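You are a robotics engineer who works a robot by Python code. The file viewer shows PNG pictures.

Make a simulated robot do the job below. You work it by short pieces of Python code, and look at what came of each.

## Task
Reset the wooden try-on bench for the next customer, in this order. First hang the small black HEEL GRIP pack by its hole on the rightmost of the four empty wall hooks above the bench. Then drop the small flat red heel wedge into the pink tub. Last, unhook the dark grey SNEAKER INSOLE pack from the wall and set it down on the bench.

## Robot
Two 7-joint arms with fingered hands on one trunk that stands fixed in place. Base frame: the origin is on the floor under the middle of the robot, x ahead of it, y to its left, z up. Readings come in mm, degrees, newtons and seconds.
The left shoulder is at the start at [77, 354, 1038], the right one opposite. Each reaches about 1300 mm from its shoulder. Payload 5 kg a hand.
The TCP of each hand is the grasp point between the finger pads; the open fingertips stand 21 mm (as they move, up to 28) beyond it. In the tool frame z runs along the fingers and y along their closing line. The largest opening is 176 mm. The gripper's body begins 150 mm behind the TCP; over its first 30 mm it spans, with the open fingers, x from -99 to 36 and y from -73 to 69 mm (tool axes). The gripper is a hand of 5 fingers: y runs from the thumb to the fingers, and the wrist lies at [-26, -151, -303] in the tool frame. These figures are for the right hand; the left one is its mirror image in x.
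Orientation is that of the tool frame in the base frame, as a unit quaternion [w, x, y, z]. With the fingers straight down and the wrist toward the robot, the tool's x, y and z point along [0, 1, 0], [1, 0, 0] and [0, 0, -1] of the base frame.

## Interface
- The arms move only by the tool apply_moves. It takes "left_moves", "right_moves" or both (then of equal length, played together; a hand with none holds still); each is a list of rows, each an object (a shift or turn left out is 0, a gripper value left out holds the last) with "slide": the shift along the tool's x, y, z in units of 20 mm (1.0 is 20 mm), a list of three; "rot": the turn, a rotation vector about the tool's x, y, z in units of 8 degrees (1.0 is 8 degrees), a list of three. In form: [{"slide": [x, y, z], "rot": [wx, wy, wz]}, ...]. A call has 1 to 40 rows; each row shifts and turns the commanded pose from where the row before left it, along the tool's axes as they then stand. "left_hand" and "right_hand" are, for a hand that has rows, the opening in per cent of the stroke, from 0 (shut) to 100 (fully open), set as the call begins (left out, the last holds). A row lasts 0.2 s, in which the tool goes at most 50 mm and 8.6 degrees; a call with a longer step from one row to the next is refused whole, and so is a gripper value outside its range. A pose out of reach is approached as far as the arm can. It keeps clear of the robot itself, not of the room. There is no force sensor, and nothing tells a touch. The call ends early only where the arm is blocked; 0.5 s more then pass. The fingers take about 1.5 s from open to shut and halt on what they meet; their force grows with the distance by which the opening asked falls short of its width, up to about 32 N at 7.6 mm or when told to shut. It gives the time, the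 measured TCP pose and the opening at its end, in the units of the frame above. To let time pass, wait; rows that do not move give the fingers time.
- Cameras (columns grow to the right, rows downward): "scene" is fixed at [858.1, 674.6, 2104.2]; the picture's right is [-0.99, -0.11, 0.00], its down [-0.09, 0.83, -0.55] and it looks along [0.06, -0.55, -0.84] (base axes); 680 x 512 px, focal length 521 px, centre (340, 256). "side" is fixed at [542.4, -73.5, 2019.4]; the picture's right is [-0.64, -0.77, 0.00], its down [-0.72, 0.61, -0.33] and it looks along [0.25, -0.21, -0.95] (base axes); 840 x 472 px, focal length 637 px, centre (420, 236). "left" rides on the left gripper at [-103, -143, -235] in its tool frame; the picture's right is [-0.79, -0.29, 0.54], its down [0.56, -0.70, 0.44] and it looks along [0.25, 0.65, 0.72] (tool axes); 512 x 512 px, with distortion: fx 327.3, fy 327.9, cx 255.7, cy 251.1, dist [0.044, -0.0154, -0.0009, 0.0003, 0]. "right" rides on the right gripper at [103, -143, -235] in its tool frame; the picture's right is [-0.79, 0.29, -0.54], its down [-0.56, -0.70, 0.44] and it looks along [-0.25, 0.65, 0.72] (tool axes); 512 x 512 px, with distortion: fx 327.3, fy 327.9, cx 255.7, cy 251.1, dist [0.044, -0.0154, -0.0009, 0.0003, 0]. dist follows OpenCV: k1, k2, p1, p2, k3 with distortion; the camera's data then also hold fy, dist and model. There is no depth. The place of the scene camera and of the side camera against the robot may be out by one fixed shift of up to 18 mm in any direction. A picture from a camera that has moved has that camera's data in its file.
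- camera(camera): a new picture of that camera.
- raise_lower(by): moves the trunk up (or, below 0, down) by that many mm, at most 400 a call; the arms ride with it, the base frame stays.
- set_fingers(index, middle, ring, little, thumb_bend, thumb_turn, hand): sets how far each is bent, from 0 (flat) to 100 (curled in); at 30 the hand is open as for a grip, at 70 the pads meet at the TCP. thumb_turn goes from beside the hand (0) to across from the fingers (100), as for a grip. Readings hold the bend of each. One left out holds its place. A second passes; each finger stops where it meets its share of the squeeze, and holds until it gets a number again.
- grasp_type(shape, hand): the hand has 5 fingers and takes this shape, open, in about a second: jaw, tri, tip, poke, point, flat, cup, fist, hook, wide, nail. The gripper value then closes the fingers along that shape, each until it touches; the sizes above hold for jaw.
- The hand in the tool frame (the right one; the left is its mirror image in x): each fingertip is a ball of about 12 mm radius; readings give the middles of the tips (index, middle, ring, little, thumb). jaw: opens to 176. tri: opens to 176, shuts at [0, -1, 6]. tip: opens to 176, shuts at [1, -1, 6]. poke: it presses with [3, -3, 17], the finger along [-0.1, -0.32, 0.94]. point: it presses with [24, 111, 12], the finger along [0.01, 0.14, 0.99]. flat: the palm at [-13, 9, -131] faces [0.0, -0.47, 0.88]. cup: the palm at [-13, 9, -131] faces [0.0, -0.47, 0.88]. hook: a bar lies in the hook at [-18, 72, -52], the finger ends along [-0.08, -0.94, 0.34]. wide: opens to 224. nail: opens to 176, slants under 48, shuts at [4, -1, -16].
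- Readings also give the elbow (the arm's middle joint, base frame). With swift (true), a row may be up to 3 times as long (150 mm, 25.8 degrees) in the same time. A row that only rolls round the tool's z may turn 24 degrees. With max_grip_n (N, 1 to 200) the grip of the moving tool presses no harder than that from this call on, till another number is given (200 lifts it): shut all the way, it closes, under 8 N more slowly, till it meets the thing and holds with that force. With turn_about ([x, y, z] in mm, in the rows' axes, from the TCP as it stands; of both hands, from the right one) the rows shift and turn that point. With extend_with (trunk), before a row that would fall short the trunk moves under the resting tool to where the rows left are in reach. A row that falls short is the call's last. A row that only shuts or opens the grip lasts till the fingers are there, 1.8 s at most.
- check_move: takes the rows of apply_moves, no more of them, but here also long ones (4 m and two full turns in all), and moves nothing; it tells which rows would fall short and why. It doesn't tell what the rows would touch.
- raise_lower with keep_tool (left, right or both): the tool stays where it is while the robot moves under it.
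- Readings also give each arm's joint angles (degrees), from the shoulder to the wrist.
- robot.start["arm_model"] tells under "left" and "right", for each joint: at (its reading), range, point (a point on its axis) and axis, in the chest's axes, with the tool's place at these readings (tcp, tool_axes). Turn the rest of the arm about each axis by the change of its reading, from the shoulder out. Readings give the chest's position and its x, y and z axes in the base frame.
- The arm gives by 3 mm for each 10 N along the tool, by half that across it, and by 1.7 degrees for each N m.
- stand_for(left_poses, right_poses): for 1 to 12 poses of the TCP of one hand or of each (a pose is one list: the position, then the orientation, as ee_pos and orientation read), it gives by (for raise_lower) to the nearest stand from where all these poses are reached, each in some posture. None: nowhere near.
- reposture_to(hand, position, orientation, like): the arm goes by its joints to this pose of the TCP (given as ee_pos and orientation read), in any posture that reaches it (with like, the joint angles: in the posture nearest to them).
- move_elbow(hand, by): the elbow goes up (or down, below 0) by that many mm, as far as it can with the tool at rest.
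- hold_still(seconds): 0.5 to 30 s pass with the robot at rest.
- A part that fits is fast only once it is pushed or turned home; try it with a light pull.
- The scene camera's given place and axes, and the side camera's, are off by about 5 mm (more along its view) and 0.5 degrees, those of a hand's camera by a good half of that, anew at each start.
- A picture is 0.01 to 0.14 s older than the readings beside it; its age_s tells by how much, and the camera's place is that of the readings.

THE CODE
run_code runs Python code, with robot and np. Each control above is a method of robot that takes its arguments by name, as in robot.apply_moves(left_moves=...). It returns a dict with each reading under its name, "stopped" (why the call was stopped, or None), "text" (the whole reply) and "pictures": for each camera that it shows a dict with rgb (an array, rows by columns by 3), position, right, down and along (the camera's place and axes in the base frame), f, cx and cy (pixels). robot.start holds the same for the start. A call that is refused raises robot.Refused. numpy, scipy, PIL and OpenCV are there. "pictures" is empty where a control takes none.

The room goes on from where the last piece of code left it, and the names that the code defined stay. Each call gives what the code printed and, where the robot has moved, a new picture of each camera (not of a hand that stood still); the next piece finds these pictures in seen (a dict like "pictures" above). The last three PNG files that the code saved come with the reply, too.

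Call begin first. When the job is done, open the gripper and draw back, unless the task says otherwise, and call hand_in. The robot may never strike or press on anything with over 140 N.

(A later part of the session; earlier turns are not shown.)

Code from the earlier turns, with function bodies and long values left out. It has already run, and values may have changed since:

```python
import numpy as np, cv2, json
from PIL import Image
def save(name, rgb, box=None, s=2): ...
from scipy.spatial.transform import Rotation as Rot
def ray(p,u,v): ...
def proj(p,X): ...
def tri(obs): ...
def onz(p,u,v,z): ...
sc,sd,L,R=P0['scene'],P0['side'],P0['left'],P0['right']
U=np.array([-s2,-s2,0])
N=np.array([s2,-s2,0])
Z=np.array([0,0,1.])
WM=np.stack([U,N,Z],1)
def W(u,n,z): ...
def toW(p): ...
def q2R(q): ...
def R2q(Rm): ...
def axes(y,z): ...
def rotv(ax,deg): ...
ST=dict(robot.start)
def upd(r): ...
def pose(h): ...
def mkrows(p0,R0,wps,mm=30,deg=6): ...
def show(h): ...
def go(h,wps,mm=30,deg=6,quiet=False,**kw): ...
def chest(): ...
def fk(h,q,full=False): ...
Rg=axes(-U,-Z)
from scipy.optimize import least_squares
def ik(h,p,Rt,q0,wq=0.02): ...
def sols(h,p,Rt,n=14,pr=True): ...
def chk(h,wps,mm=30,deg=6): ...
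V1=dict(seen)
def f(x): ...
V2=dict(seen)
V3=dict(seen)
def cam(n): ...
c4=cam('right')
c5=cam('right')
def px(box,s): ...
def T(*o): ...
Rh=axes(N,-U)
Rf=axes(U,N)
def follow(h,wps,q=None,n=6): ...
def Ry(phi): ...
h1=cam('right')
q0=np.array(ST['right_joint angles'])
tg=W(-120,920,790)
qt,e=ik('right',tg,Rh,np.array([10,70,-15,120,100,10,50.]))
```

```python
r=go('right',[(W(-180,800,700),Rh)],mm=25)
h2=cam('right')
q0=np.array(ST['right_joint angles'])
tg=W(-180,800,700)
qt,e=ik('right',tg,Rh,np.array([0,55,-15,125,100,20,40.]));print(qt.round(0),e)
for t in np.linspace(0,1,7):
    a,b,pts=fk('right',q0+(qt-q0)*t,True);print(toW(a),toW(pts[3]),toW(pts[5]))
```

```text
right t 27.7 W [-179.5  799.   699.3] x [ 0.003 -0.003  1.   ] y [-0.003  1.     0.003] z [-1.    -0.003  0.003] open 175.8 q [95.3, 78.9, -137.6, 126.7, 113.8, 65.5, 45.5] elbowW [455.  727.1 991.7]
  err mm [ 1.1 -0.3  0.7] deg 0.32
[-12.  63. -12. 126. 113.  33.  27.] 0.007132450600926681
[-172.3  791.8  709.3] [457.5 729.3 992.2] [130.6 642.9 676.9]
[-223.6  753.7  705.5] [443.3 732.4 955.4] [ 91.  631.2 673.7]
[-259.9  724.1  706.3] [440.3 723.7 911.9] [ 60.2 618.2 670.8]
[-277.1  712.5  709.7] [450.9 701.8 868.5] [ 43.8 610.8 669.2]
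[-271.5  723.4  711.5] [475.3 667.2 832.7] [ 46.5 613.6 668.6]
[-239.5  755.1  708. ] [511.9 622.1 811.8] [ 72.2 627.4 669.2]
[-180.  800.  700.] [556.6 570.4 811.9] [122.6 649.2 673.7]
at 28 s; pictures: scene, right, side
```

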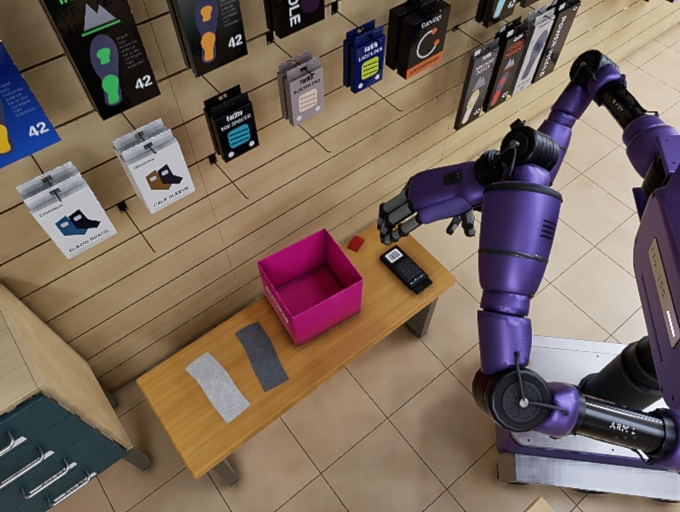

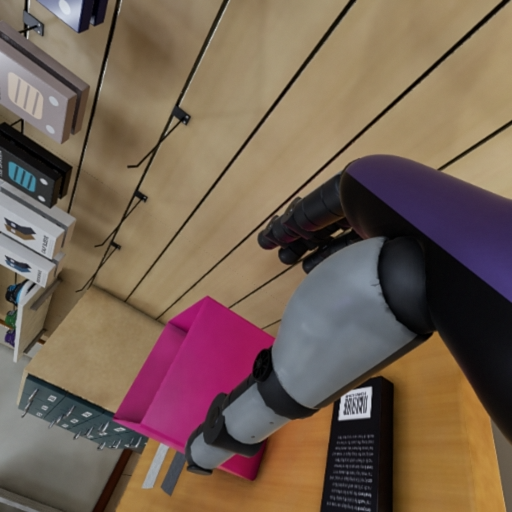

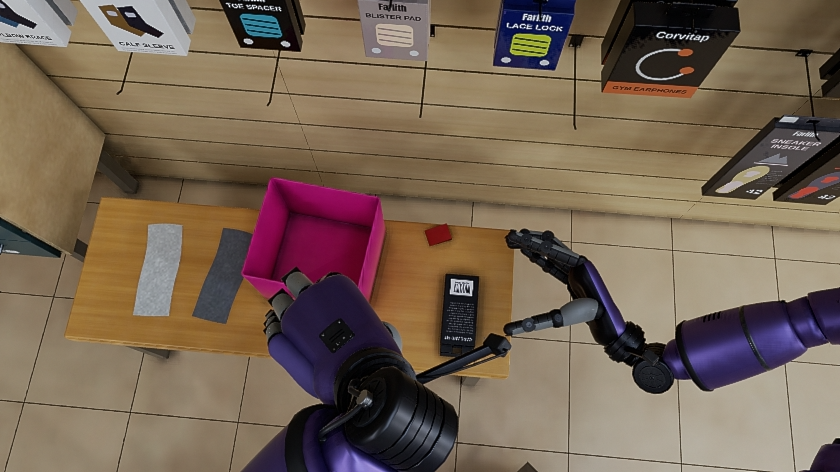

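```python
r=upd(robot.reposture_to(hand='right',position=tg.tolist(),orientation=R2q(Rh),like=qt.tolist()));show('right')
r=go('right',[(W(-100,900,760),Rh),(W(-100,1040,790),Rh)],mm=25)
h3=cam('right')
r=go('right',[(W(-100,900,790),Rh),(W(-90,880,880),Ry(55))],mm=25,deg=5)
h4=cam('right')
save('a.png',h1['rgb'],(190,70,310,190),8)
save('b.png',h3['rgb'],None,2)
```

```text
right t 36.9 W [-180.1  799.1  701.5] x [-0.002  0.006  1.   ] y [ 0.     1.    -0.006] z [-1.     0.    -0.002] open 175.8 q [-14.9, 63.8, -10.7, 126.9, 111.7, 33.9, 27.9] elbowW [563.4 565.1 820.3]
right t 39.8 W [-100.5 1038.4  791. ] x [ 0.    -0.006  1.   ] y [-0.01   1.     0.006] z [-1.   -0.01  0.  ] open 175.8 q [-22.6, 77.8, 12.5, 106.2, 88.3, 21.2, 75.3] elbowW [562.7 630.6 935.2]
  err mm [ 0.8 -1.5 -1. ] deg 0.69
right t 43.8 W [-93.1 885.2 866.2] x [0.003 0.004 1.   ] y [ 0.515  0.857 -0.006] z [-0.857  0.516  0.001] open 175.8 q [-35.3, 94.9, 12.3, 145.8, 148.7, 87.8, 22.9] elbowW [ 504.3  700.7 1038.3]
  err mm [-5.8  1.5 13.8] deg 3.98
at 44 s; pictures: scene, right, side, a.png, b.png
```

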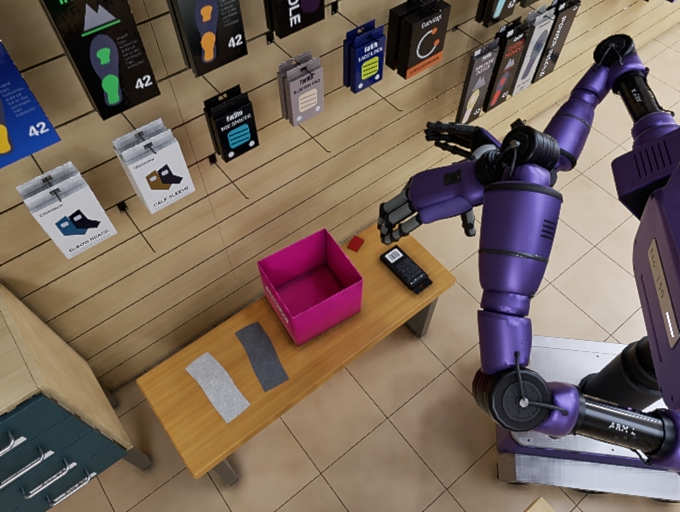

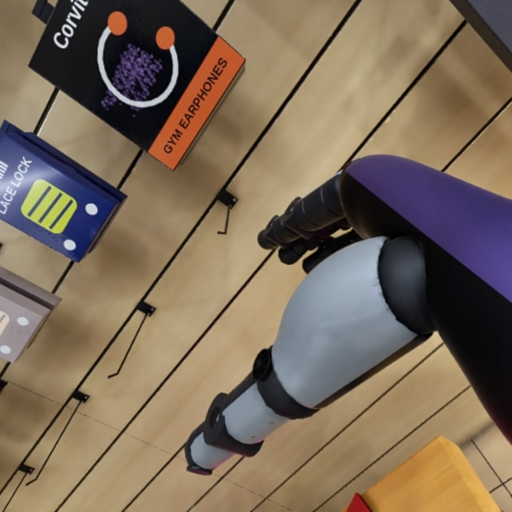

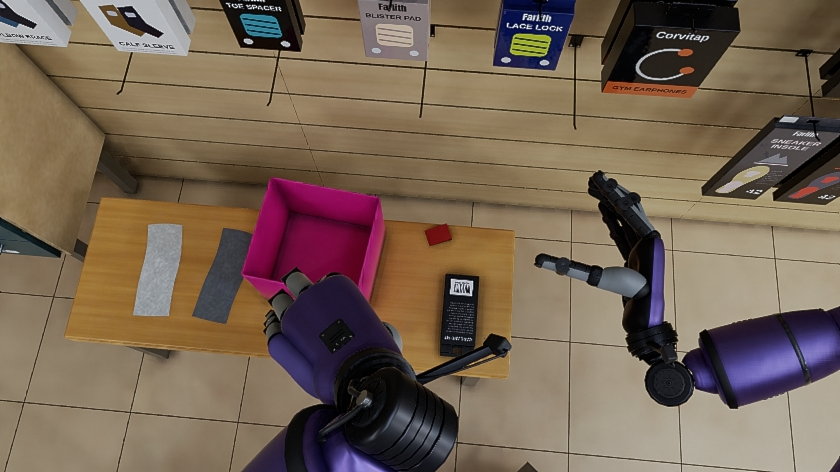

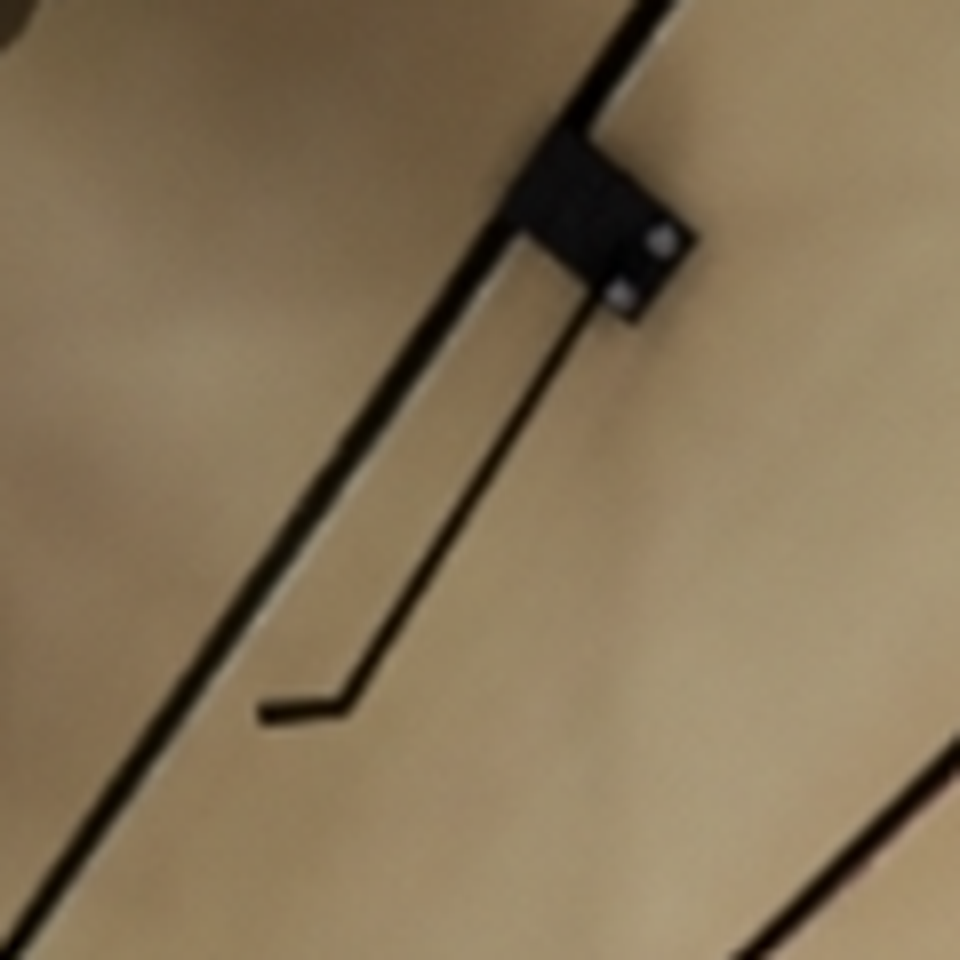

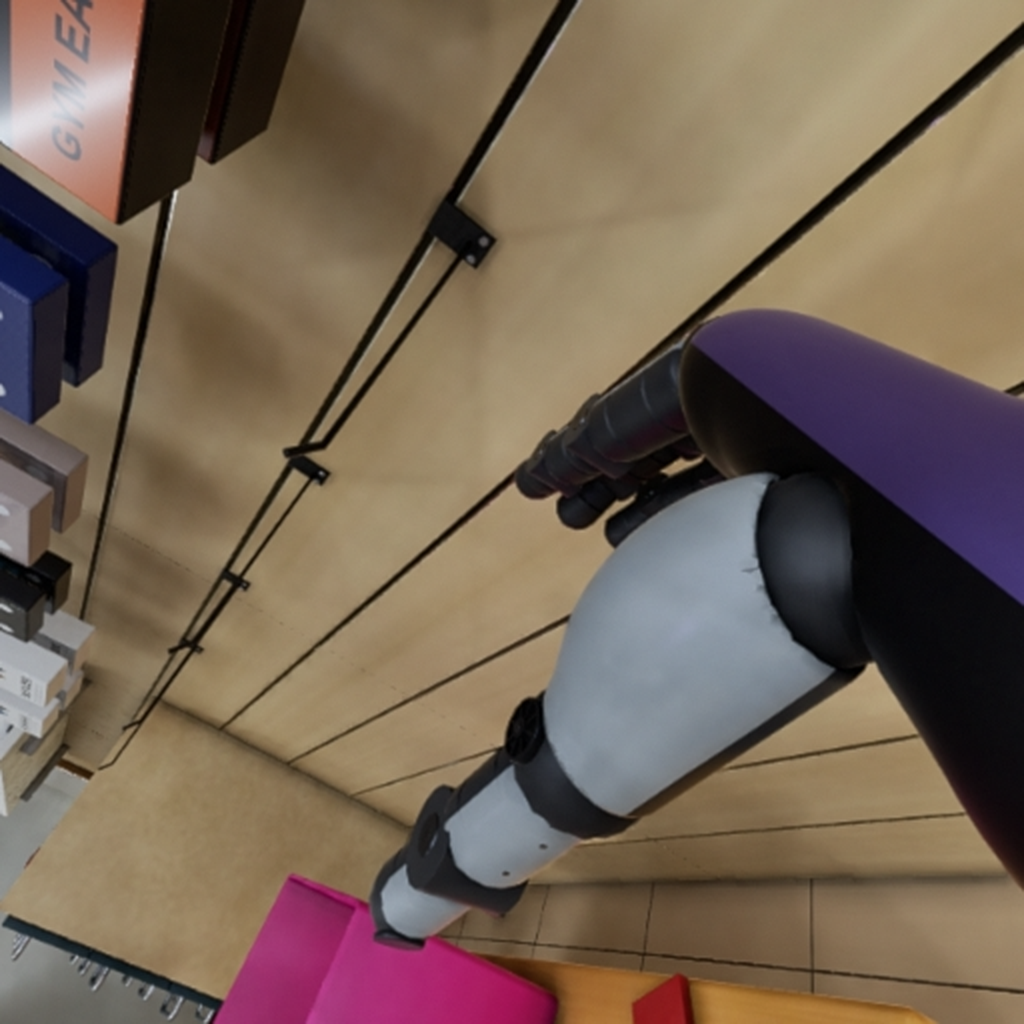

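```python
print(r['text'][:300])
save('a.png',h3['rgb'],(130,90,270,250),7)
save('b.png',h4['rgb'],(195,180,255,240),14)
save('c.png',R['rgb'],(205,205,275,255),14)
```

```text
clock: 43.8
left_ee_pos: [739.1, -99.3, 1059.3]
left_orientation: [-0.002, 0.706, 0.708, -0.001]
left_opening: 175.7
left_shape: jaw
left_bend: [30.0, 30.0, 30.0, 30.0, 30.0, 97.0]
left_fingertips: [[-10.6, 100.6, 5.8], [19.3, 100.2, 6.7], [48.8, 101.5, 0.8], [74.8, 97.7, -31.6], [0.2, -101.6, 3.4]]
at 44 s; pictures: a.png, b.png, c.png
```

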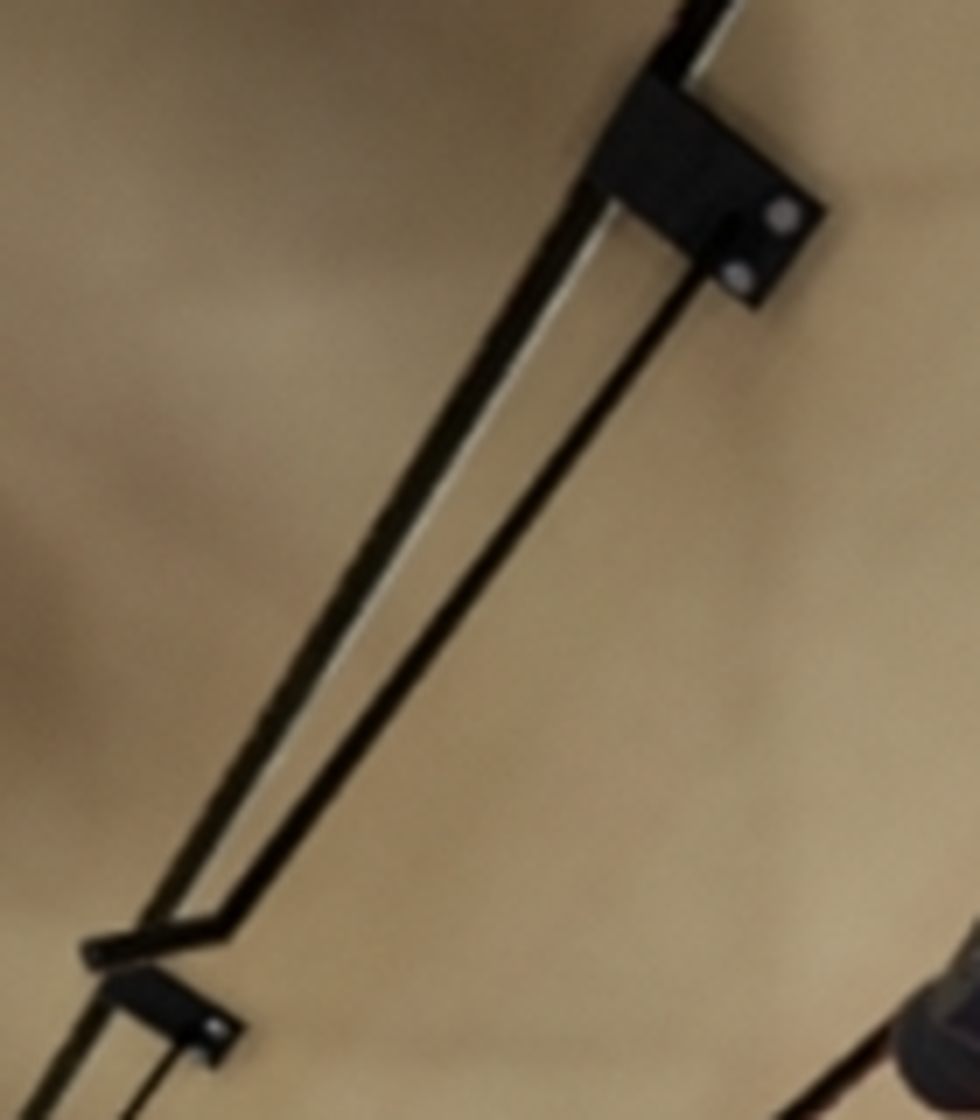

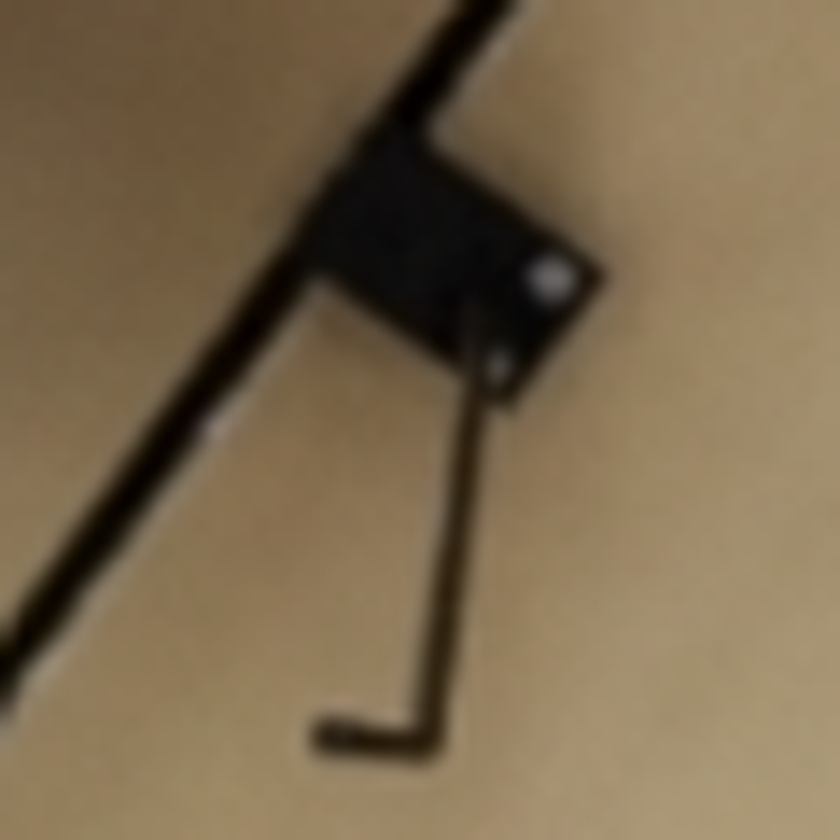

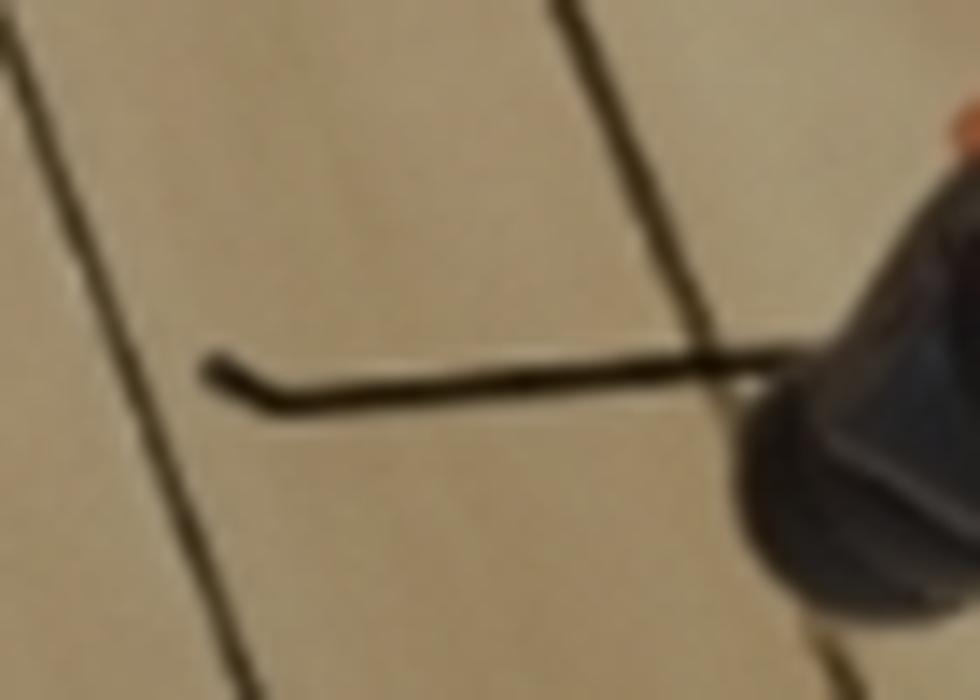

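```python
f1=px((190,70),8);f3=px((130,90),7);f4=px((195,180),14);f0=px((205,205),14)
fa=px((40,120),4);fb=px((60,160),4);g2=px((10,170),5);g3=px((90,170),5);g5=px((10,220),6);g1=px((160,200),6)
v1,v2,v3=V1['right'],V2['right'],V3['right']
OBS={
'tip':[(h1,*f1(263,715)),(h3,*f3(92,955)),(h4,*f4(325,735)),(R,*f0(213,367))],
'bend':[(h1,*f1(345,706)),(h3,*f3(223,928)),(h4,*f4(427,745)),(R,*f0(280,403))],
'riv1':[(h1,*f1(661,240)),(h3,*f3(783,215)),(h4,*f4(551,277))],
'riv2':[(h1,*f1(621,294)),(h3,*f3(737,275))],
'base':[(h3,*f3(735,225)),(h4,*f4(478,305))],
'l1':[(c4,*fa(566,474)),(c5,*fb(561,640)),(v2,*g2(772,321)),(v3,*g3(790,399)),(v1,*g1(490,347))],
'l2':[(c4,*fa(669,541)),(c5,*fb(671,705)),(v2,*g2(873,340)),(v3,*g3(875,459)),(v1,*g1(564,397))],
'l3':[(c4,*fa(598,675)),(c5,*fb(604,885)),(v2,*g2(883,453)),(v3,*g3(832,575)),(v1,*g1(525,496))],
'l4':[(c4,*fa(482,603)),(c5,*fb(477,817)),(v2,*g2(776,436)),(v3,*g3(741,514)),(v1,*g1(446,444))],
'tabfar':[(c4,*fa(130,172)),(c5,*g5(442,146)),(v2,*g2(330,212)),(v3,*g3(447,154)),(v1,*g1(201,146))],
'tabnear':[(c5,*g5(106,513)),(v2,*g2(296,387)),(v3,*g3(338,303)),(v1,*g1(120,275))],
'topfar':[(c4,*fa(231,208)),(c5,*g5(602,201)),(v2,*g2(429,211)),(v3,*g3(527,185)),(v1,*g1(268,171))],
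'topnear':[(c4,*fa(33,390)),(c5,*g5(283,588)),(v2,*g2(403,386)),(v3,*g3(423,344))],
'topnearlow':[(c4,*fa(24,430)),(c5,*g5(273,631)),(v2,*g2(388,427)),(v3,*g3(400,370))],
'botfar':[(c4,*fa(714,537)),(c5,*fb(717,688)),(v2,*g2(895,332)),(v3,*g3(906,454)),(v1,*g1(589,387))],
'botnearlow':[(c4,*fa(584,761)),(c5,*fb(585,968)),(v2,*g2(890,521)),(v3,*g3(815,643)),(v1,*g1(511,550))],
'ho1':[(c4,*fa(92,247)),(c5,*g5(385,293))],'ho2':[(c4,*fa(140,280)),(c5,*g5(456,337))],'ho3':[(c4,*fa(88,327)),(c5,*g5(371,435))],'ho4':[(c4,*fa(41,292)),(c5,*g5(297,391))],
}
for k,o in OBS.items(): print(k,T(*o))
save('a.png',h1['rgb'],(310,370,430,512),7)
save('b.png',h2['rgb'],(310,360,430,512),7)
```

```text
tip (array([-101.6, 1058. ,  912.3]), [2.3, 1.5, 3.4, 2.4])
bend (array([-101.2, 1072.3,  902.1]), [1.9, 0.9, 3.7, 2.6])
riv1 (array([ -89.9, 1252. ,  897.9]), [3.6, 2.6, 1.1])
riv2 (array([-128.6, 1291.6,  897.8]), [0.3, 0.3])
base (array([ -99.5, 1259.3,  902.3]), [0.1, 0.1])
l1 (array([-311.1,  815.4,  475.7]), [2.3, 1.2, 0.6, 1.6, 1.9])
l2 (array([-307.5,  853.3,  481.3]), [2.1, 0.4, 1.6, 1.6, 1.0])
l3 (array([-256.2,  856. ,  474.7]), [0.7, 0.4, 1.4, 1.3, 1.0])
l4 (array([-258. ,  816.6,  470.8]), [0.8, 1.1, 1.2, 0.9, 2.1])
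tabfar (array([-324.2,  665.3,  461.8]), [0.9, 1.3, 0.5, 1.3, 1.0])
tabnear (array([-242.8,  665.5,  463.1]), [1.7, 1.8, 1.4, 2.2])
topfar (array([-325.6,  693.7,  472.2]), [0.9, 1.0, 0.8, 1.1, 0.8])
topnear (array([-241.7,  694.2,  471.9]), [1.1, 0.5, 0.4, 1.2])
topnearlow (array([-241.3,  694.4,  452.3]), [1.1, 1.0, 0.3, 2.2])
botfar (array([-323.6,  866.5,  475.6]), [2.5, 0.6, 1.2, 1.2, 3.3])
botnearlow (array([-241.8,  867.1,  454.7]), [2.1, 0.4, 0.8, 1.2, 2.4])
ho1 (array([-293.4,  675.6,  463. ]), [0.2, 0.2])
ho2 (array([-294.6,  688.9,  459.8]), [0.3, 0.3])
ho3 (array([-273.4,  688.4,  458.2]), [0.3, 0.3])
ho4 (array([-271.8,  675.9,  463.2]), [0.2, 0.2])
at 44 s; pictures: a.png, b.png
```

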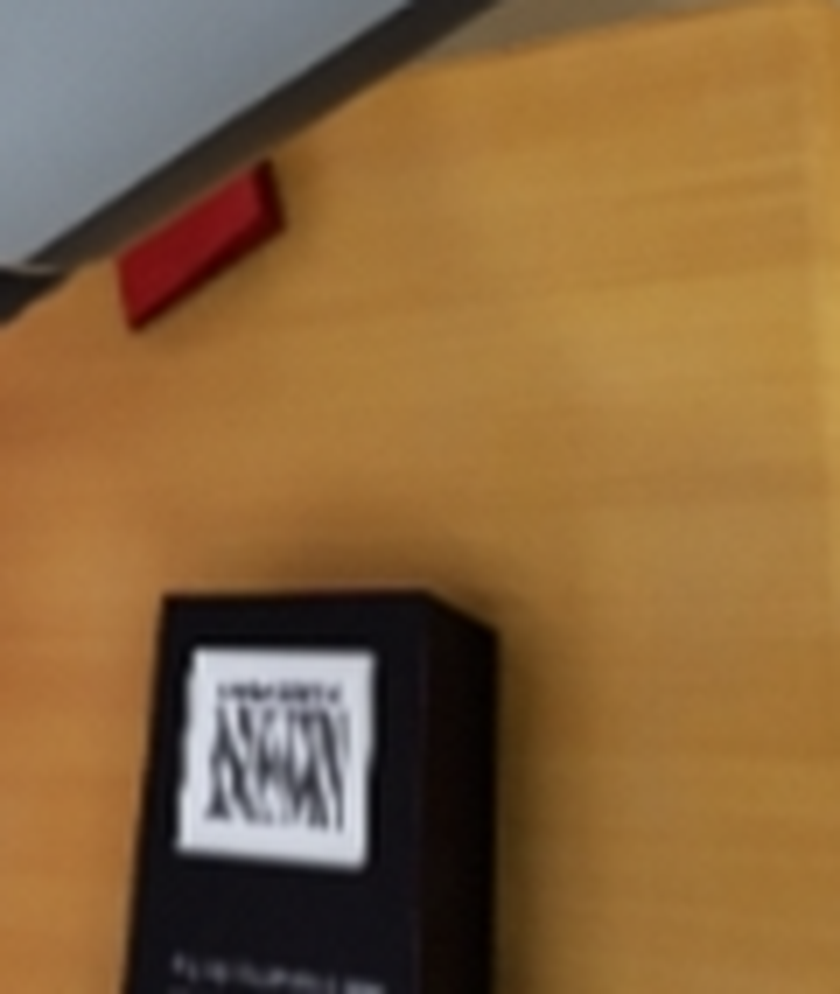

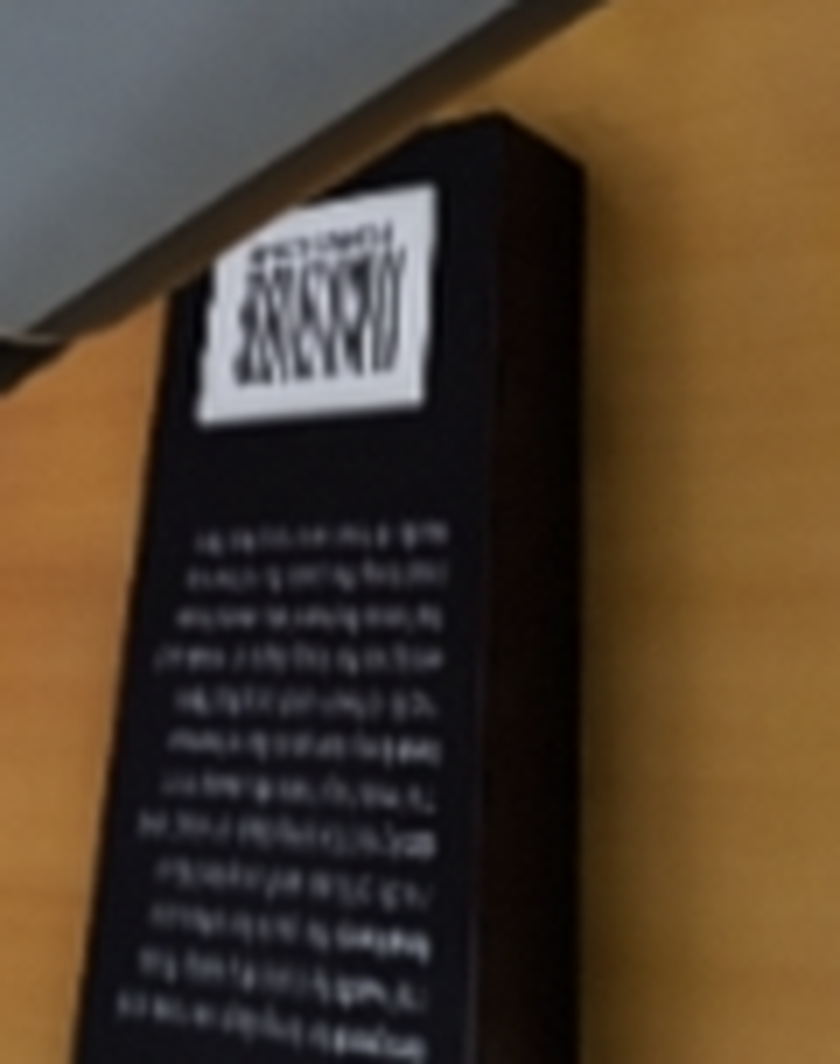

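```python
k1=px((310,370),7);k2=px((310,360),7)
OBS['l1']+=[(h1,*k1(176,850)),(h2,*k2(196,426))]
OBS['l2']+=[(h1,*k1(193,647))]
OBS['l3']+=[(h1,*k1(377,652)),(h2,*k2(439,182))]
OBS['l4']+=[(h1,*k1(365,869)),(h2,*k2(425,406))]
OBS['botfar']+=[(h1,*k1(163,595))]
OBS['botnearlow']+=[(h1,*k1(500,630)),(h2,*k2(587,168))]
def adj(p,m):
    C=np.stack([p['right'],p['down'],p['along']],1)
    u_,_,vt=np.linalg.svd(C);C=u_@vt
    C2=C@Rot.from_rotvec(np.radians(m[3:6])).as_matrix()
    q=dict(p);q['position']=np.array(p['position'])+C@m[:3];q['right'],q['down'],q['along']=C2.T
    return q
def BA(OBS,sp=0.4,sr=0.06,spx=0.4):
    keys=list(OBS);views=[]
    for k in keys:
        for o in OBS[k]:
            if not any(o[0] is v for v in views): views.append(o[0])
    vi=lambda p:[i for i,v in enumerate(views) if v is p][0]
    X0=np.array([tri(OBS[k])[0] for k in keys]);nv=len(views)
    idx=[(j,vi(o[0]),o[1],o[2]) for j,k in enumerate(keys) for o in OBS[k]]
    J=np.array([i[0] for i in idx]);I=np.array([i[1] for i in idx]);uv=np.array([i[2:] for i in idx])
    def f(x):
        m=x[:6];dv=x[6:6+6*nv].reshape(-1,6);X=x[6+6*nv:].reshape(-1,3)
        res=np.zeros((len(J),2))
        for i in range(nv):
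            s=I==i;res[s]=proj(adj(views[i],m+dv[i]),X[J[s]])-uv[s]
        return np.r_[res.ravel()/spx,m[:3]/3,m[3:]/.3,(dv/np.array([sp]*3+[sr]*3)).ravel()]
    s=least_squares(f,np.r_[np.zeros(6+6*nv),X0.ravel()],loss='soft_l1',f_scale=2)
    cov=np.linalg.inv(s.jac.T@s.jac)
    print('mount',s.x[:6].round(2),'sd',np.sqrt(np.diag(cov))[:6].round(2),'rms px',np.sqrt(np.mean(s.fun[:2*len(J)]**2))*spx)
    print('view dev',np.abs(s.x[6:6+6*nv].reshape(-1,6)).max(0).round(2))
    return s.x[:6],dict(zip(keys,s.x[6+6*nv:].reshape(-1,3)))
MR,PT=BA(OBS)
for k,v in PT.items(): print(k,toW(v))
```

```text
mount [-1.53  0.26 -3.01 -0.26  0.09  0.15] sd [1.26 0.86 1.39 0.1  0.11 0.13] rms px 0.2567621225071173
view dev [0.63 0.39 0.16 0.15 0.14 0.04]
tip [-101.1 1055.8  912.5]
bend [-100.5 1069.7  902.3]
riv1 [ -94.4 1259.1  896.8]
riv2 [-113.4 1265.1  897.3]
base [-103.8 1262.3  902.3]
l1 [-308.   815.7  474.6]
l2 [-306.5  854.7  477.1]
l3 [-253.6  856.3  472.9]
l4 [-253.7  816.1  472.6]
tabfar [-320.6  665.3  462.6]
tabnear [-239.7  665.3  462.3]
topfar [-322.1  693.6  472.8]
topnear [-238.8  693.4  471.8]
topnearlow [-238.2  693.7  452.2]
botfar [-320.9  867.5  473.8]
botnearlow [-239.5  868.3  450.5]
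ho1 [-290.4  674.7  464.4]
ho2 [-291.6  687.9  461.1]
ho3 [-270.4  687.4  459.4]
ho4 [-269.   674.8  464.4]
at 44 s; pictures: none, as the robot has not moved
```

```python
def camR():
    return adj(cam('right'),MR)
r=go('right',[(W(-150,850,760),Rh)],mm=25,deg=5)
wp=[(W(-280,743,620),Rg)]
chk('right',wp)
r=go('right',wp,mm=25,deg=5)
r=upd(robot.grasp_type(shape='tri',hand='right'));print(ST['right_fingertips'],ST['right_bend'],ST['right_opening'])
def grip(h,pc,n=1,**kw):
    r=upd(robot.apply_moves(**{h+'_moves':[{'slide':[0,0,0]}]*n,h+'_hand':pc},**kw));print('open',ST[h+'_opening'],ST[h+'_fingertips'],ST[h+'_bend']);return r
for pc in (45,65): grip('right',pc)
```

```text
right t 45.7 W [-149.6  850.9  762.6] x [ 0.    -0.006  1.   ] y [0.005 1.    0.006] z [-1.     0.005  0.   ] open 175.9 q [-40.0, 87.6, 9.6, 127.8, 113.6, 48.8, 45.6] elbowW [539.6 665.2 999. ]
  err mm [-0.4  0.9 -2.6] deg 0.46
20 rows: every row is in reach
right t 51.0 W [-279.7  743.9  619.7] x [ 0.004 -1.     0.001] y [-1.    -0.004 -0.009] z [ 0.009 -0.001 -1.   ] open 175.9 q [-34.4, 142.3, 15.6, 116.9, 65.4, -2.9, 45.4] elbowW [ 180.6  740.2 1282.1]
  err mm [-0.4  0.9  0.3] deg 0.56
[[15.6, 99.6, 5.7], [-15.4, 101.3, 6.9], [-44.3, -12.5, -93.9], [-63.6, -15.7, -100.2], [0.0, -101.2, 3.8]] [31.0, 30.0, 94.0, 93.0, 31.0, 97.0] 174.1
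open 78.2 [[15.2, 50.8, 7.0], [-15.2, 52.5, 7.3], [-44.1, -12.3, -97.4], [-64.5, -14.0, -108.1], [-0.3, -53.5, 5.1]] [52.0, 52.0, 95.0, 96.0, 53.0, 100.0]
open 113.0 [[14.9, 68.3, 7.2], [-14.4, 68.9, 8.3], [-44.1, -12.3, -97.4], [-64.5, -14.0, -108.1], [-0.3, -70.8, 5.5]] [44.0, 44.0, 95.0, 96.0, 45.0, 99.0]
at 56 s; pictures: scene, right, side
```

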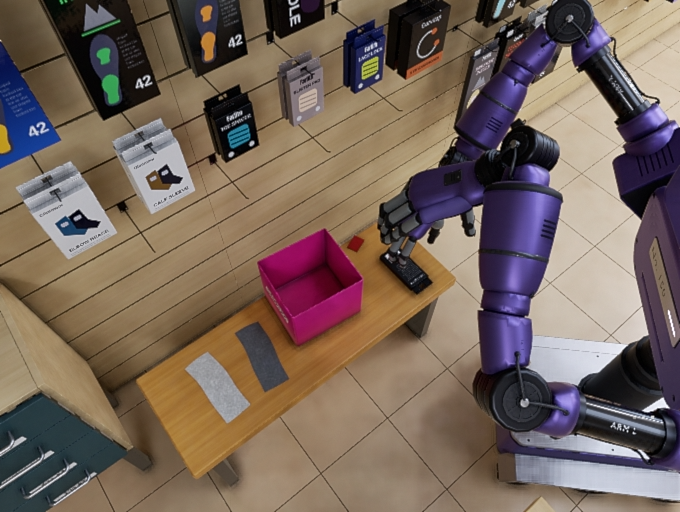

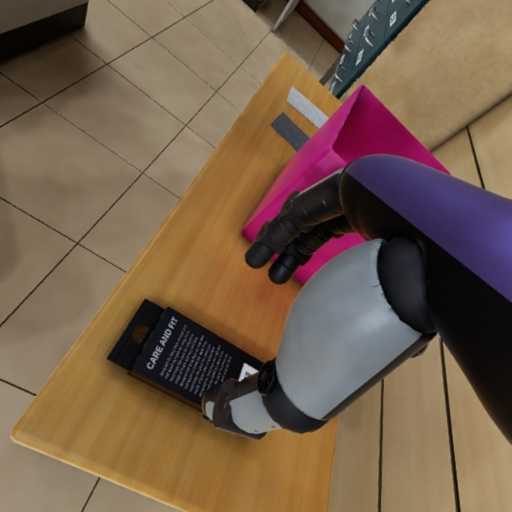

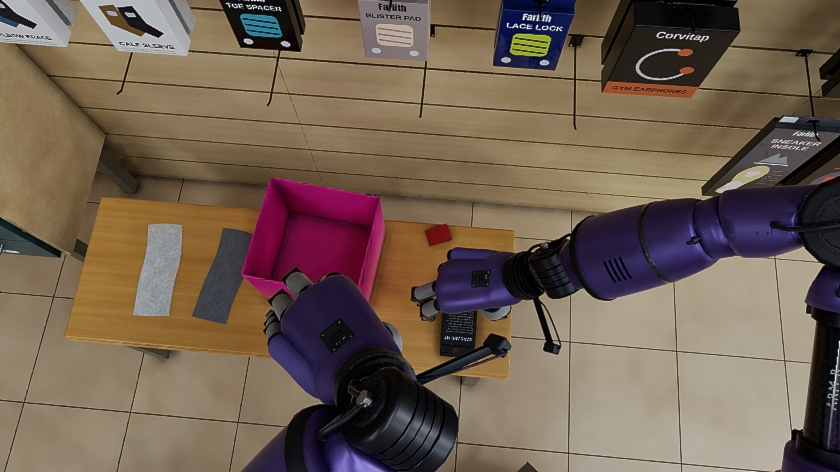

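```python
r=upd(robot.move_elbow(hand='right',by=-400));show('right')
r=go('right',[(W(-280.3,745,520),Rg)],mm=20)
def overlay(name,p,pts,box=None,s=2,lines=(),rad=3):
    im=Image.fromarray(p['rgb'])
    if box is None: box=(0,0,im.width,im.height)
    im=im.crop(box);im=np.array(im.resize((int(im.width*s),int(im.height*s)),Image.LANCZOS))
    tf=lambda X:((proj(p,X)+.5-np.array(box[:2]))*s)
    if len(pts):
        for x,y in tf(pts): cv2.circle(im,(int(round(x)),int(round(y))),rad,(0,255,0),1)
    for l in lines: cv2.polylines(im,[np.round(tf(l)).astype(np.int32)],False,(0,255,255),1)
    Image.fromarray(im).save(name)
c6=camR()
p,Rc=pose('right')
tips=[p+Rc@np.array(t) for t in ST['right_fingertips']]
overlay('a.png',c6,np.array([PT[k] for k in PT if k not in('tip','bend','riv1','riv2','base')]+[tips[0],tips[1],tips[4]]),(100,200,360,460),4)
```

```text
right t 58.5 W [-281.2  744.5  614.8] x [-0.    -1.     0.006] y [-1.     0.    -0.002] z [ 0.002 -0.006 -1.   ] open 113.2 q [-63.5, 117.4, 60.7, 117.1, 78.0, -34.9, 14.3] elbowW [ 315.6  789.6 1075.9]
right t 60.0 W [-277.2  746.4  524.9] x [ 0.001 -1.    -0.002] y [-1.    -0.001  0.005] z [-0.005  0.002 -1.   ] open 113.2 q [-60.7, 125.1, 42.9, 113.1, 64.1, -19.6, 28.3] elbowW [ 264.2  799.7 1099.8]
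  err mm [ 1.2  3.2 -4.9] deg 0.33
at 60 s; pictures: scene, right, side, a.png
```

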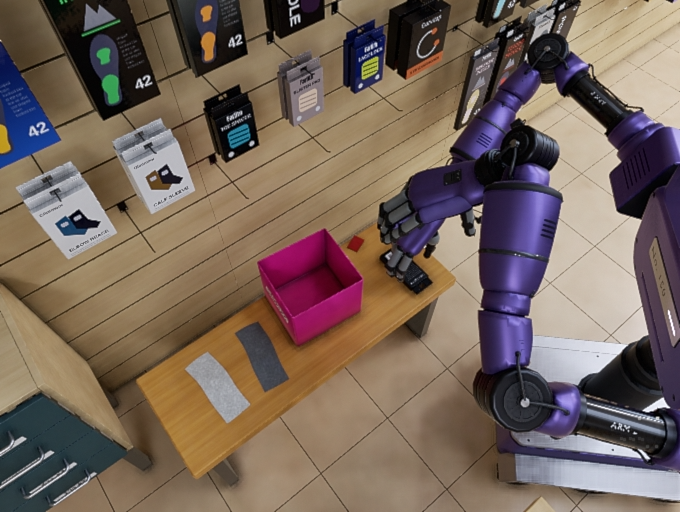

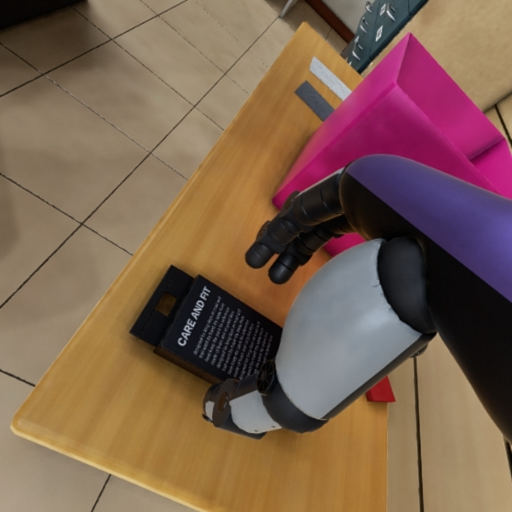

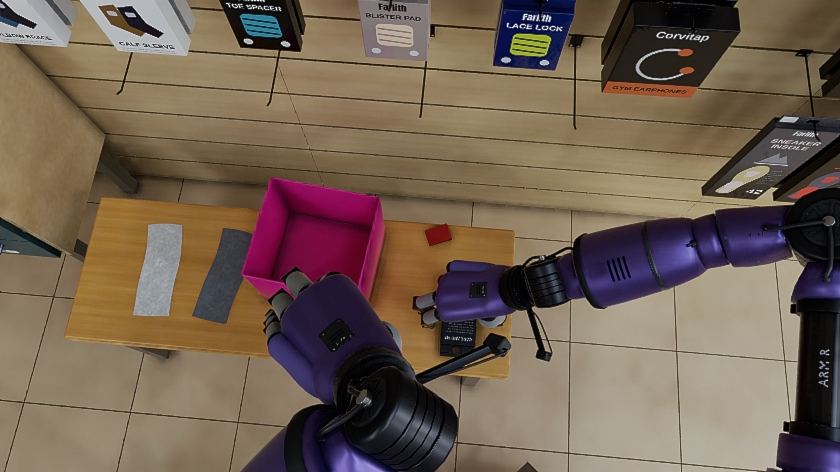

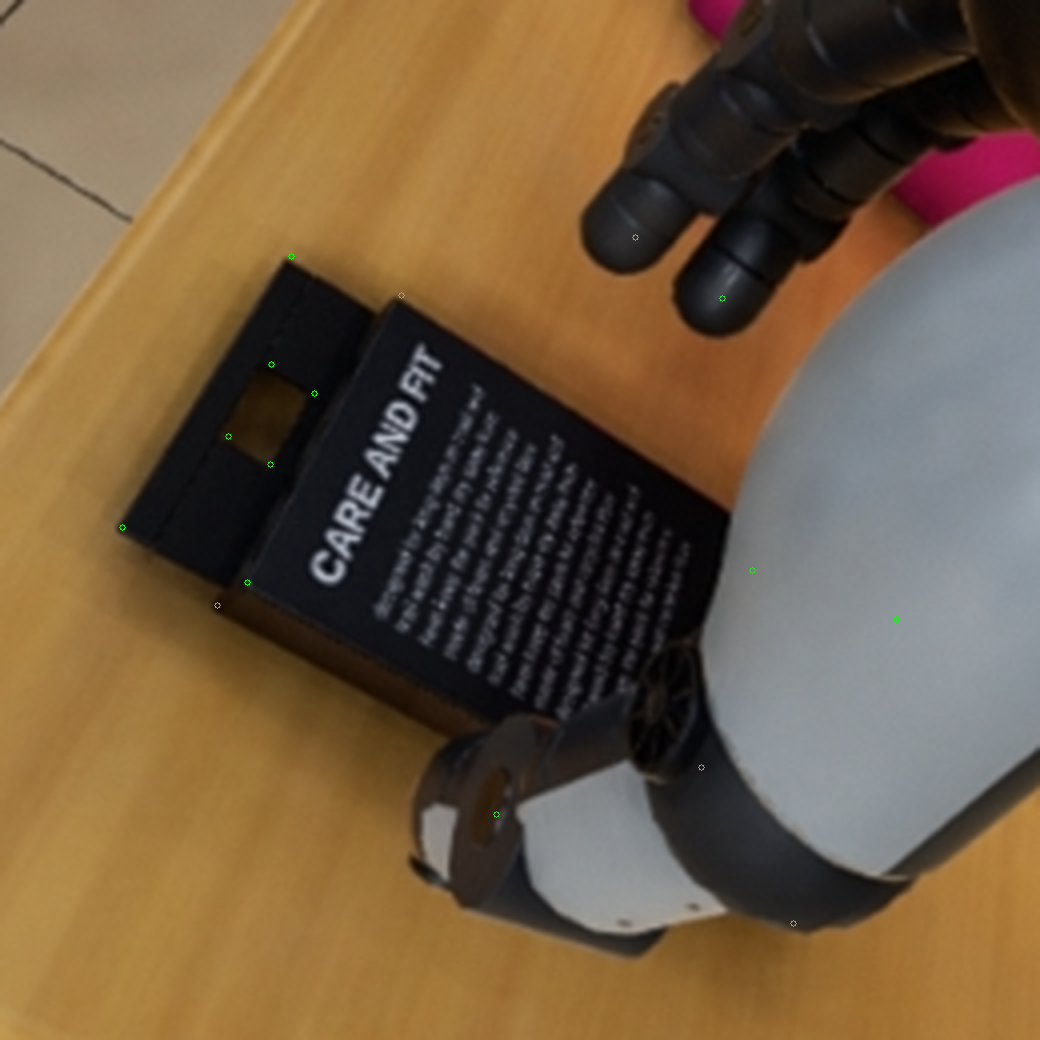

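```python
r=go('right',[(W(-230,760,690),Rg)],mm=25)
def plan_rep(h,tg,Rt,like,n=7):
    q0=np.array(ST[h+'_joint angles'])
    qt,e=ik(h,tg,Rt,np.array(like,float));print('target q',qt.round(0),'e',round(e,2))
    for t in np.linspace(0,1,n):
        a,b,pts=fk(h,q0+(qt-q0)*t,True);print('  tcp',toW(a).round(0),'z',(b[:,2]@WM).round(2),'elb',toW(pts[3]).round(0),'wr',toW(pts[5]).round(0))
    return qt
def rep(h,tg,Rt,qt):
    r=upd(robot.reposture_to(hand=h,position=np.array(tg).tolist(),orientation=R2q(Rt),like=list(map(float,qt))));show(h);return r
tg=W(-230,760,690)
qt=plan_rep('right',tg,Rg,[40,60,-20,120,80,-70,-5])
```

```text
right t 62.6 W [-231.9  757.2  688.2] x [ 0.001 -1.     0.001] y [-1.    -0.001 -0.003] z [ 0.003 -0.001 -1.   ] open 113.3 q [-33.0, 120.3, 30.4, 120.3, 95.4, -26.0, 5.0] elbowW [ 342.1  755.3 1206.7]
  err mm [ 0.6 -3.4  1.8] deg 0.18
target q [ 48.  56. -26. 118.  72. -77.  -3.] e 0.0
  tcp [-225.  750.  700.] z [-0.01  0.01 -1.  ] elb [ 343.  754. 1204.] wr [ -73.  774. 1002.]
  tcp [-138.  834.  721.] z [ 0.02  0.07 -1.  ] elb [ 437.  723. 1173.] wr [   9.  816. 1026.]
  tcp [-75. 870. 718.] z [ 0.03  0.07 -1.  ] elb [ 501.  696. 1107.] wr [  68.  837. 1023.]
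  tcp [-55. 871. 697.] z [ 0.02  0.03 -1.  ] elb [ 524.  682. 1021.] wr [  91.  843. 1002.]
  tcp [-82. 848. 676.] z [ 0.   -0.01 -1.  ] elb [503. 685. 932.] wr [ 70. 839. 979.]
  tcp [-146.  810.  670.] z [-0.01 -0.03 -1.  ] elb [440. 702. 858.] wr [  8. 822. 971.]
  tcp [-230.  760.  690.] z [-0. -0. -1.] elb [344. 728. 817.] wr [-79. 786. 993.]
at 63 s; pictures: scene, right, side
```

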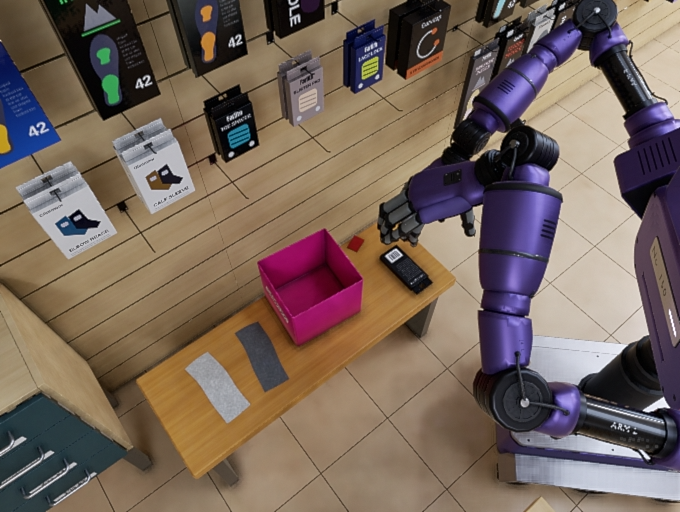

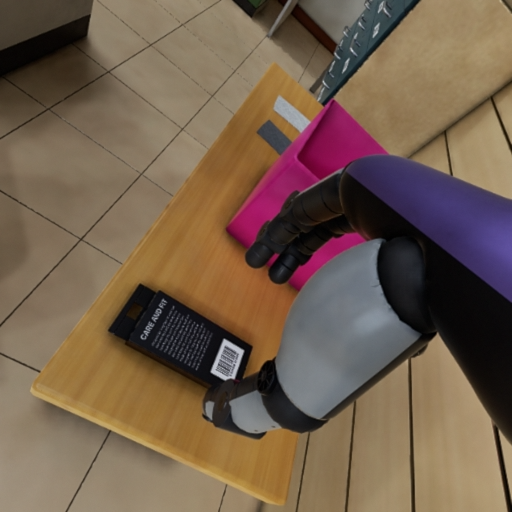

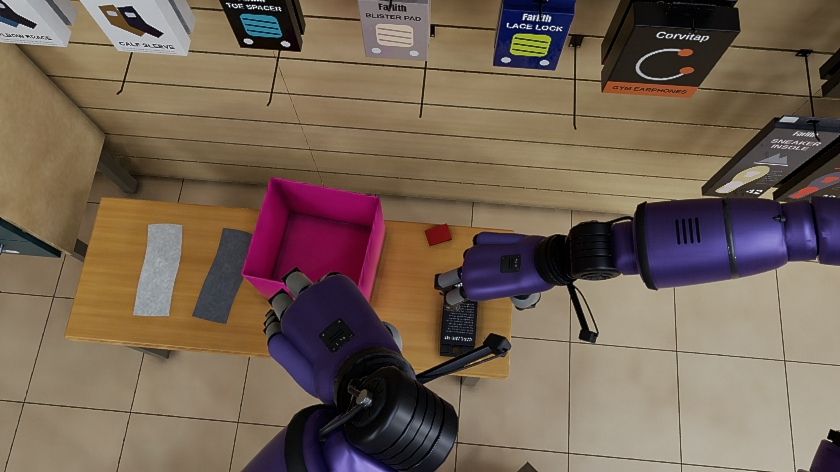

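```python
CMD={}
def rep(h,tg,Rt,qt):
    r=upd(robot.reposture_to(hand=h,position=np.array(tg).tolist(),orientation=R2q(Rt),like=list(map(float,qt))));show(h)
    CMD[h]=(np.array(tg,float),Rt);print('  err',toW(tg-pose(h)[0]));return r
def go(h,wps,mm=25,deg=5,quiet=False,**kw):
    p,Rm=CMD.get(h) or pose(h);rows=mkrows(p,Rm,wps,mm,deg)
    for i in range(0,len(rows),40):
        r=upd(robot.apply_moves(**{h+'_moves':rows[i:i+40]},**kw))
        if r.get('stopped'): break
    p,Rm=pose(h);e=np.array(wps[-1][0])-p;ea=np.degrees(Rot.from_matrix(Rm.T@wps[-1][1]).magnitude())
    CMD[h]=(np.array(wps[-1][0],float),wps[-1][1])
    if r.get('stopped') or np.linalg.norm(e)>8 or ea>2.5:
        CMD[h]=None;print('!! FELL SHORT',[l for l in r['text'].split('\n') if 'short' in l or 'block' in l])
    if not quiet or CMD[h] is None:
        show(h);print('  err W',toW(e),'deg',ea.round(2))
    return r
rep('right',tg,Rg,qt)
go('right',[(W(-280.3,745,560),Rg)])
go('right',[(W(-280.3,745,495),Rg)],mm=15)
```

```text
right t 69.9 W [-229.2  760.1  690.2] x [-0.    -1.     0.001] y [-1.     0.    -0.003] z [ 0.003 -0.001 -1.   ] open 113.3 q [46.9, 56.8, -24.7, 120.4, 72.6, -77.1, -1.9] elbowW [352.6 728.8 820.7]
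  err [-0.8 -0.1 -0.2]
right t 71.6 W [-280.4  744.1  560.1] x [-0. -1.  0.] y [-1.     0.    -0.004] z [ 0.004 -0.    -1.   ] open 113.3 q [41.8, 49.6, -31.7, 114.7, 61.1, -69.6, -4.1] elbowW [322.4 701.4 754.5]
  err W [ 0.1  0.9 -0.1] deg 0.26
right t 73.0 W [-281.6  743.   493.8] x [-0.    -1.     0.001] y [-1.     0.    -0.003] z [ 0.003 -0.001 -1.   ] open 113.3 q [37.8, 48.3, -33.3, 111.3, 58.1, -64.1, -6.9] elbowW [325.1 680.3 735.1]
  err W [1.3 2.  1.2] deg 0.16
at 73 s; pictures: scene, right, side
```

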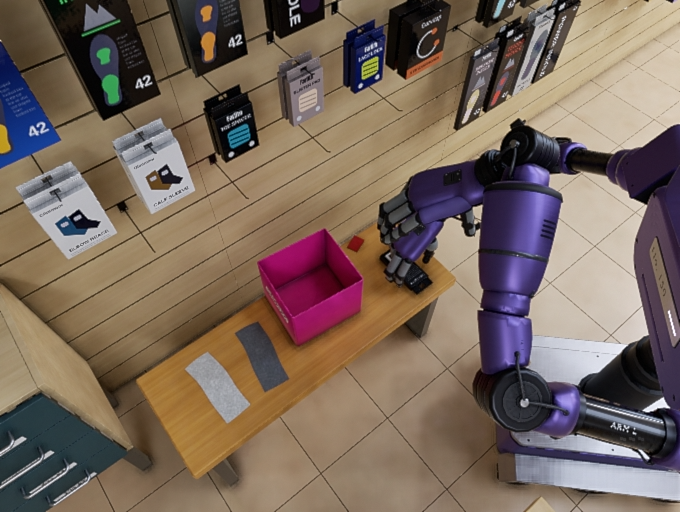

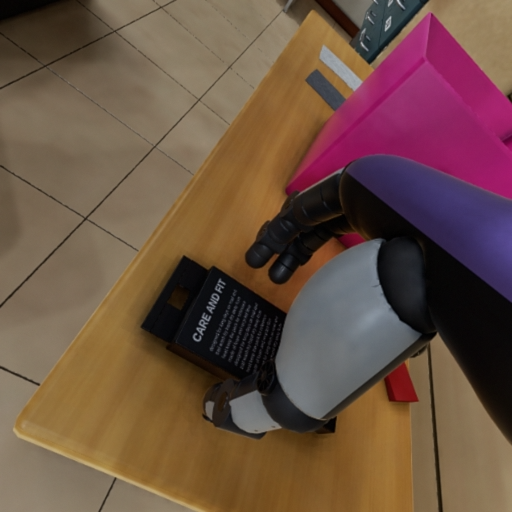

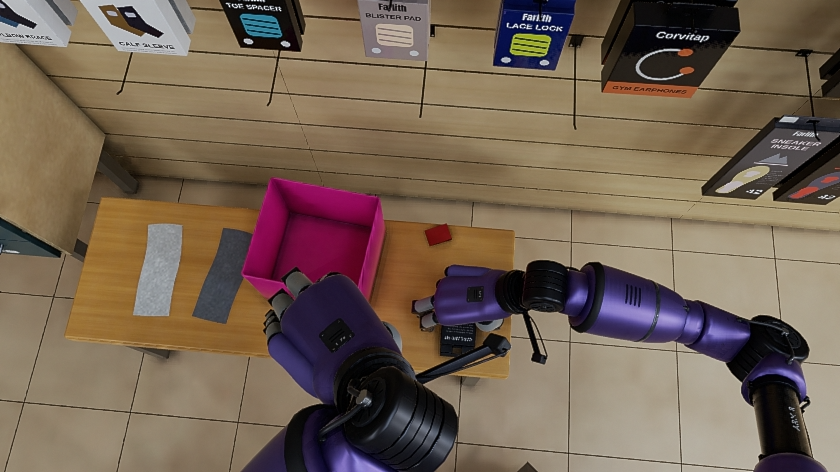

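```python
go('right',[(W(-280.3,746,472),Rg)],mm=8)
grip('right',50)
r=grip('right',0,max_grip_n=14)
show('right')
c7=camR();save('a.png',c7['rgb'],(120,200,360,460),4)
```

```text
right t 74.0 W [-280.   746.4  471. ] x [-0. -1.  0.] y [-1.  0.  0.] z [ 0.  0. -1.] open 113.3 q [36.6, 47.8, -33.8, 109.6, 57.5, -62.1, -8.3] elbowW [329.3 673.8 730.2]
  err W [-0.3 -0.4  1. ] deg 0.03
open 79.3 [[14.9, 53.6, 7.4], [-15.0, 54.1, 5.9], [-42.2, -12.1, -105.7], [-63.0, -12.2, -116.0], [0.1, -50.9, 4.9]] [51.0, 51.0, 98.0, 100.0, 53.0, 100.0]
open 79.2 [[15.3, 53.1, 7.2], [-15.2, 53.0, 7.0], [-43.7, -8.3, -113.6], [-66.0, -10.0, -122.8], [-0.3, -52.2, 4.5]] [51.0, 52.0, 100.0, 100.0, 52.0, 100.0]
right t 75.9 W [-279.9  746.4  470.9] x [-0.    -1.    -0.003] y [-1.     0.    -0.001] z [ 0.001  0.003 -1.   ] open 79.2 q [36.6, 47.8, -33.8, 109.7, 57.3, -62.2, -8.2] elbowW [329.3 673.8 730.2]
at 76 s; pictures: scene, right, side, a.png
```

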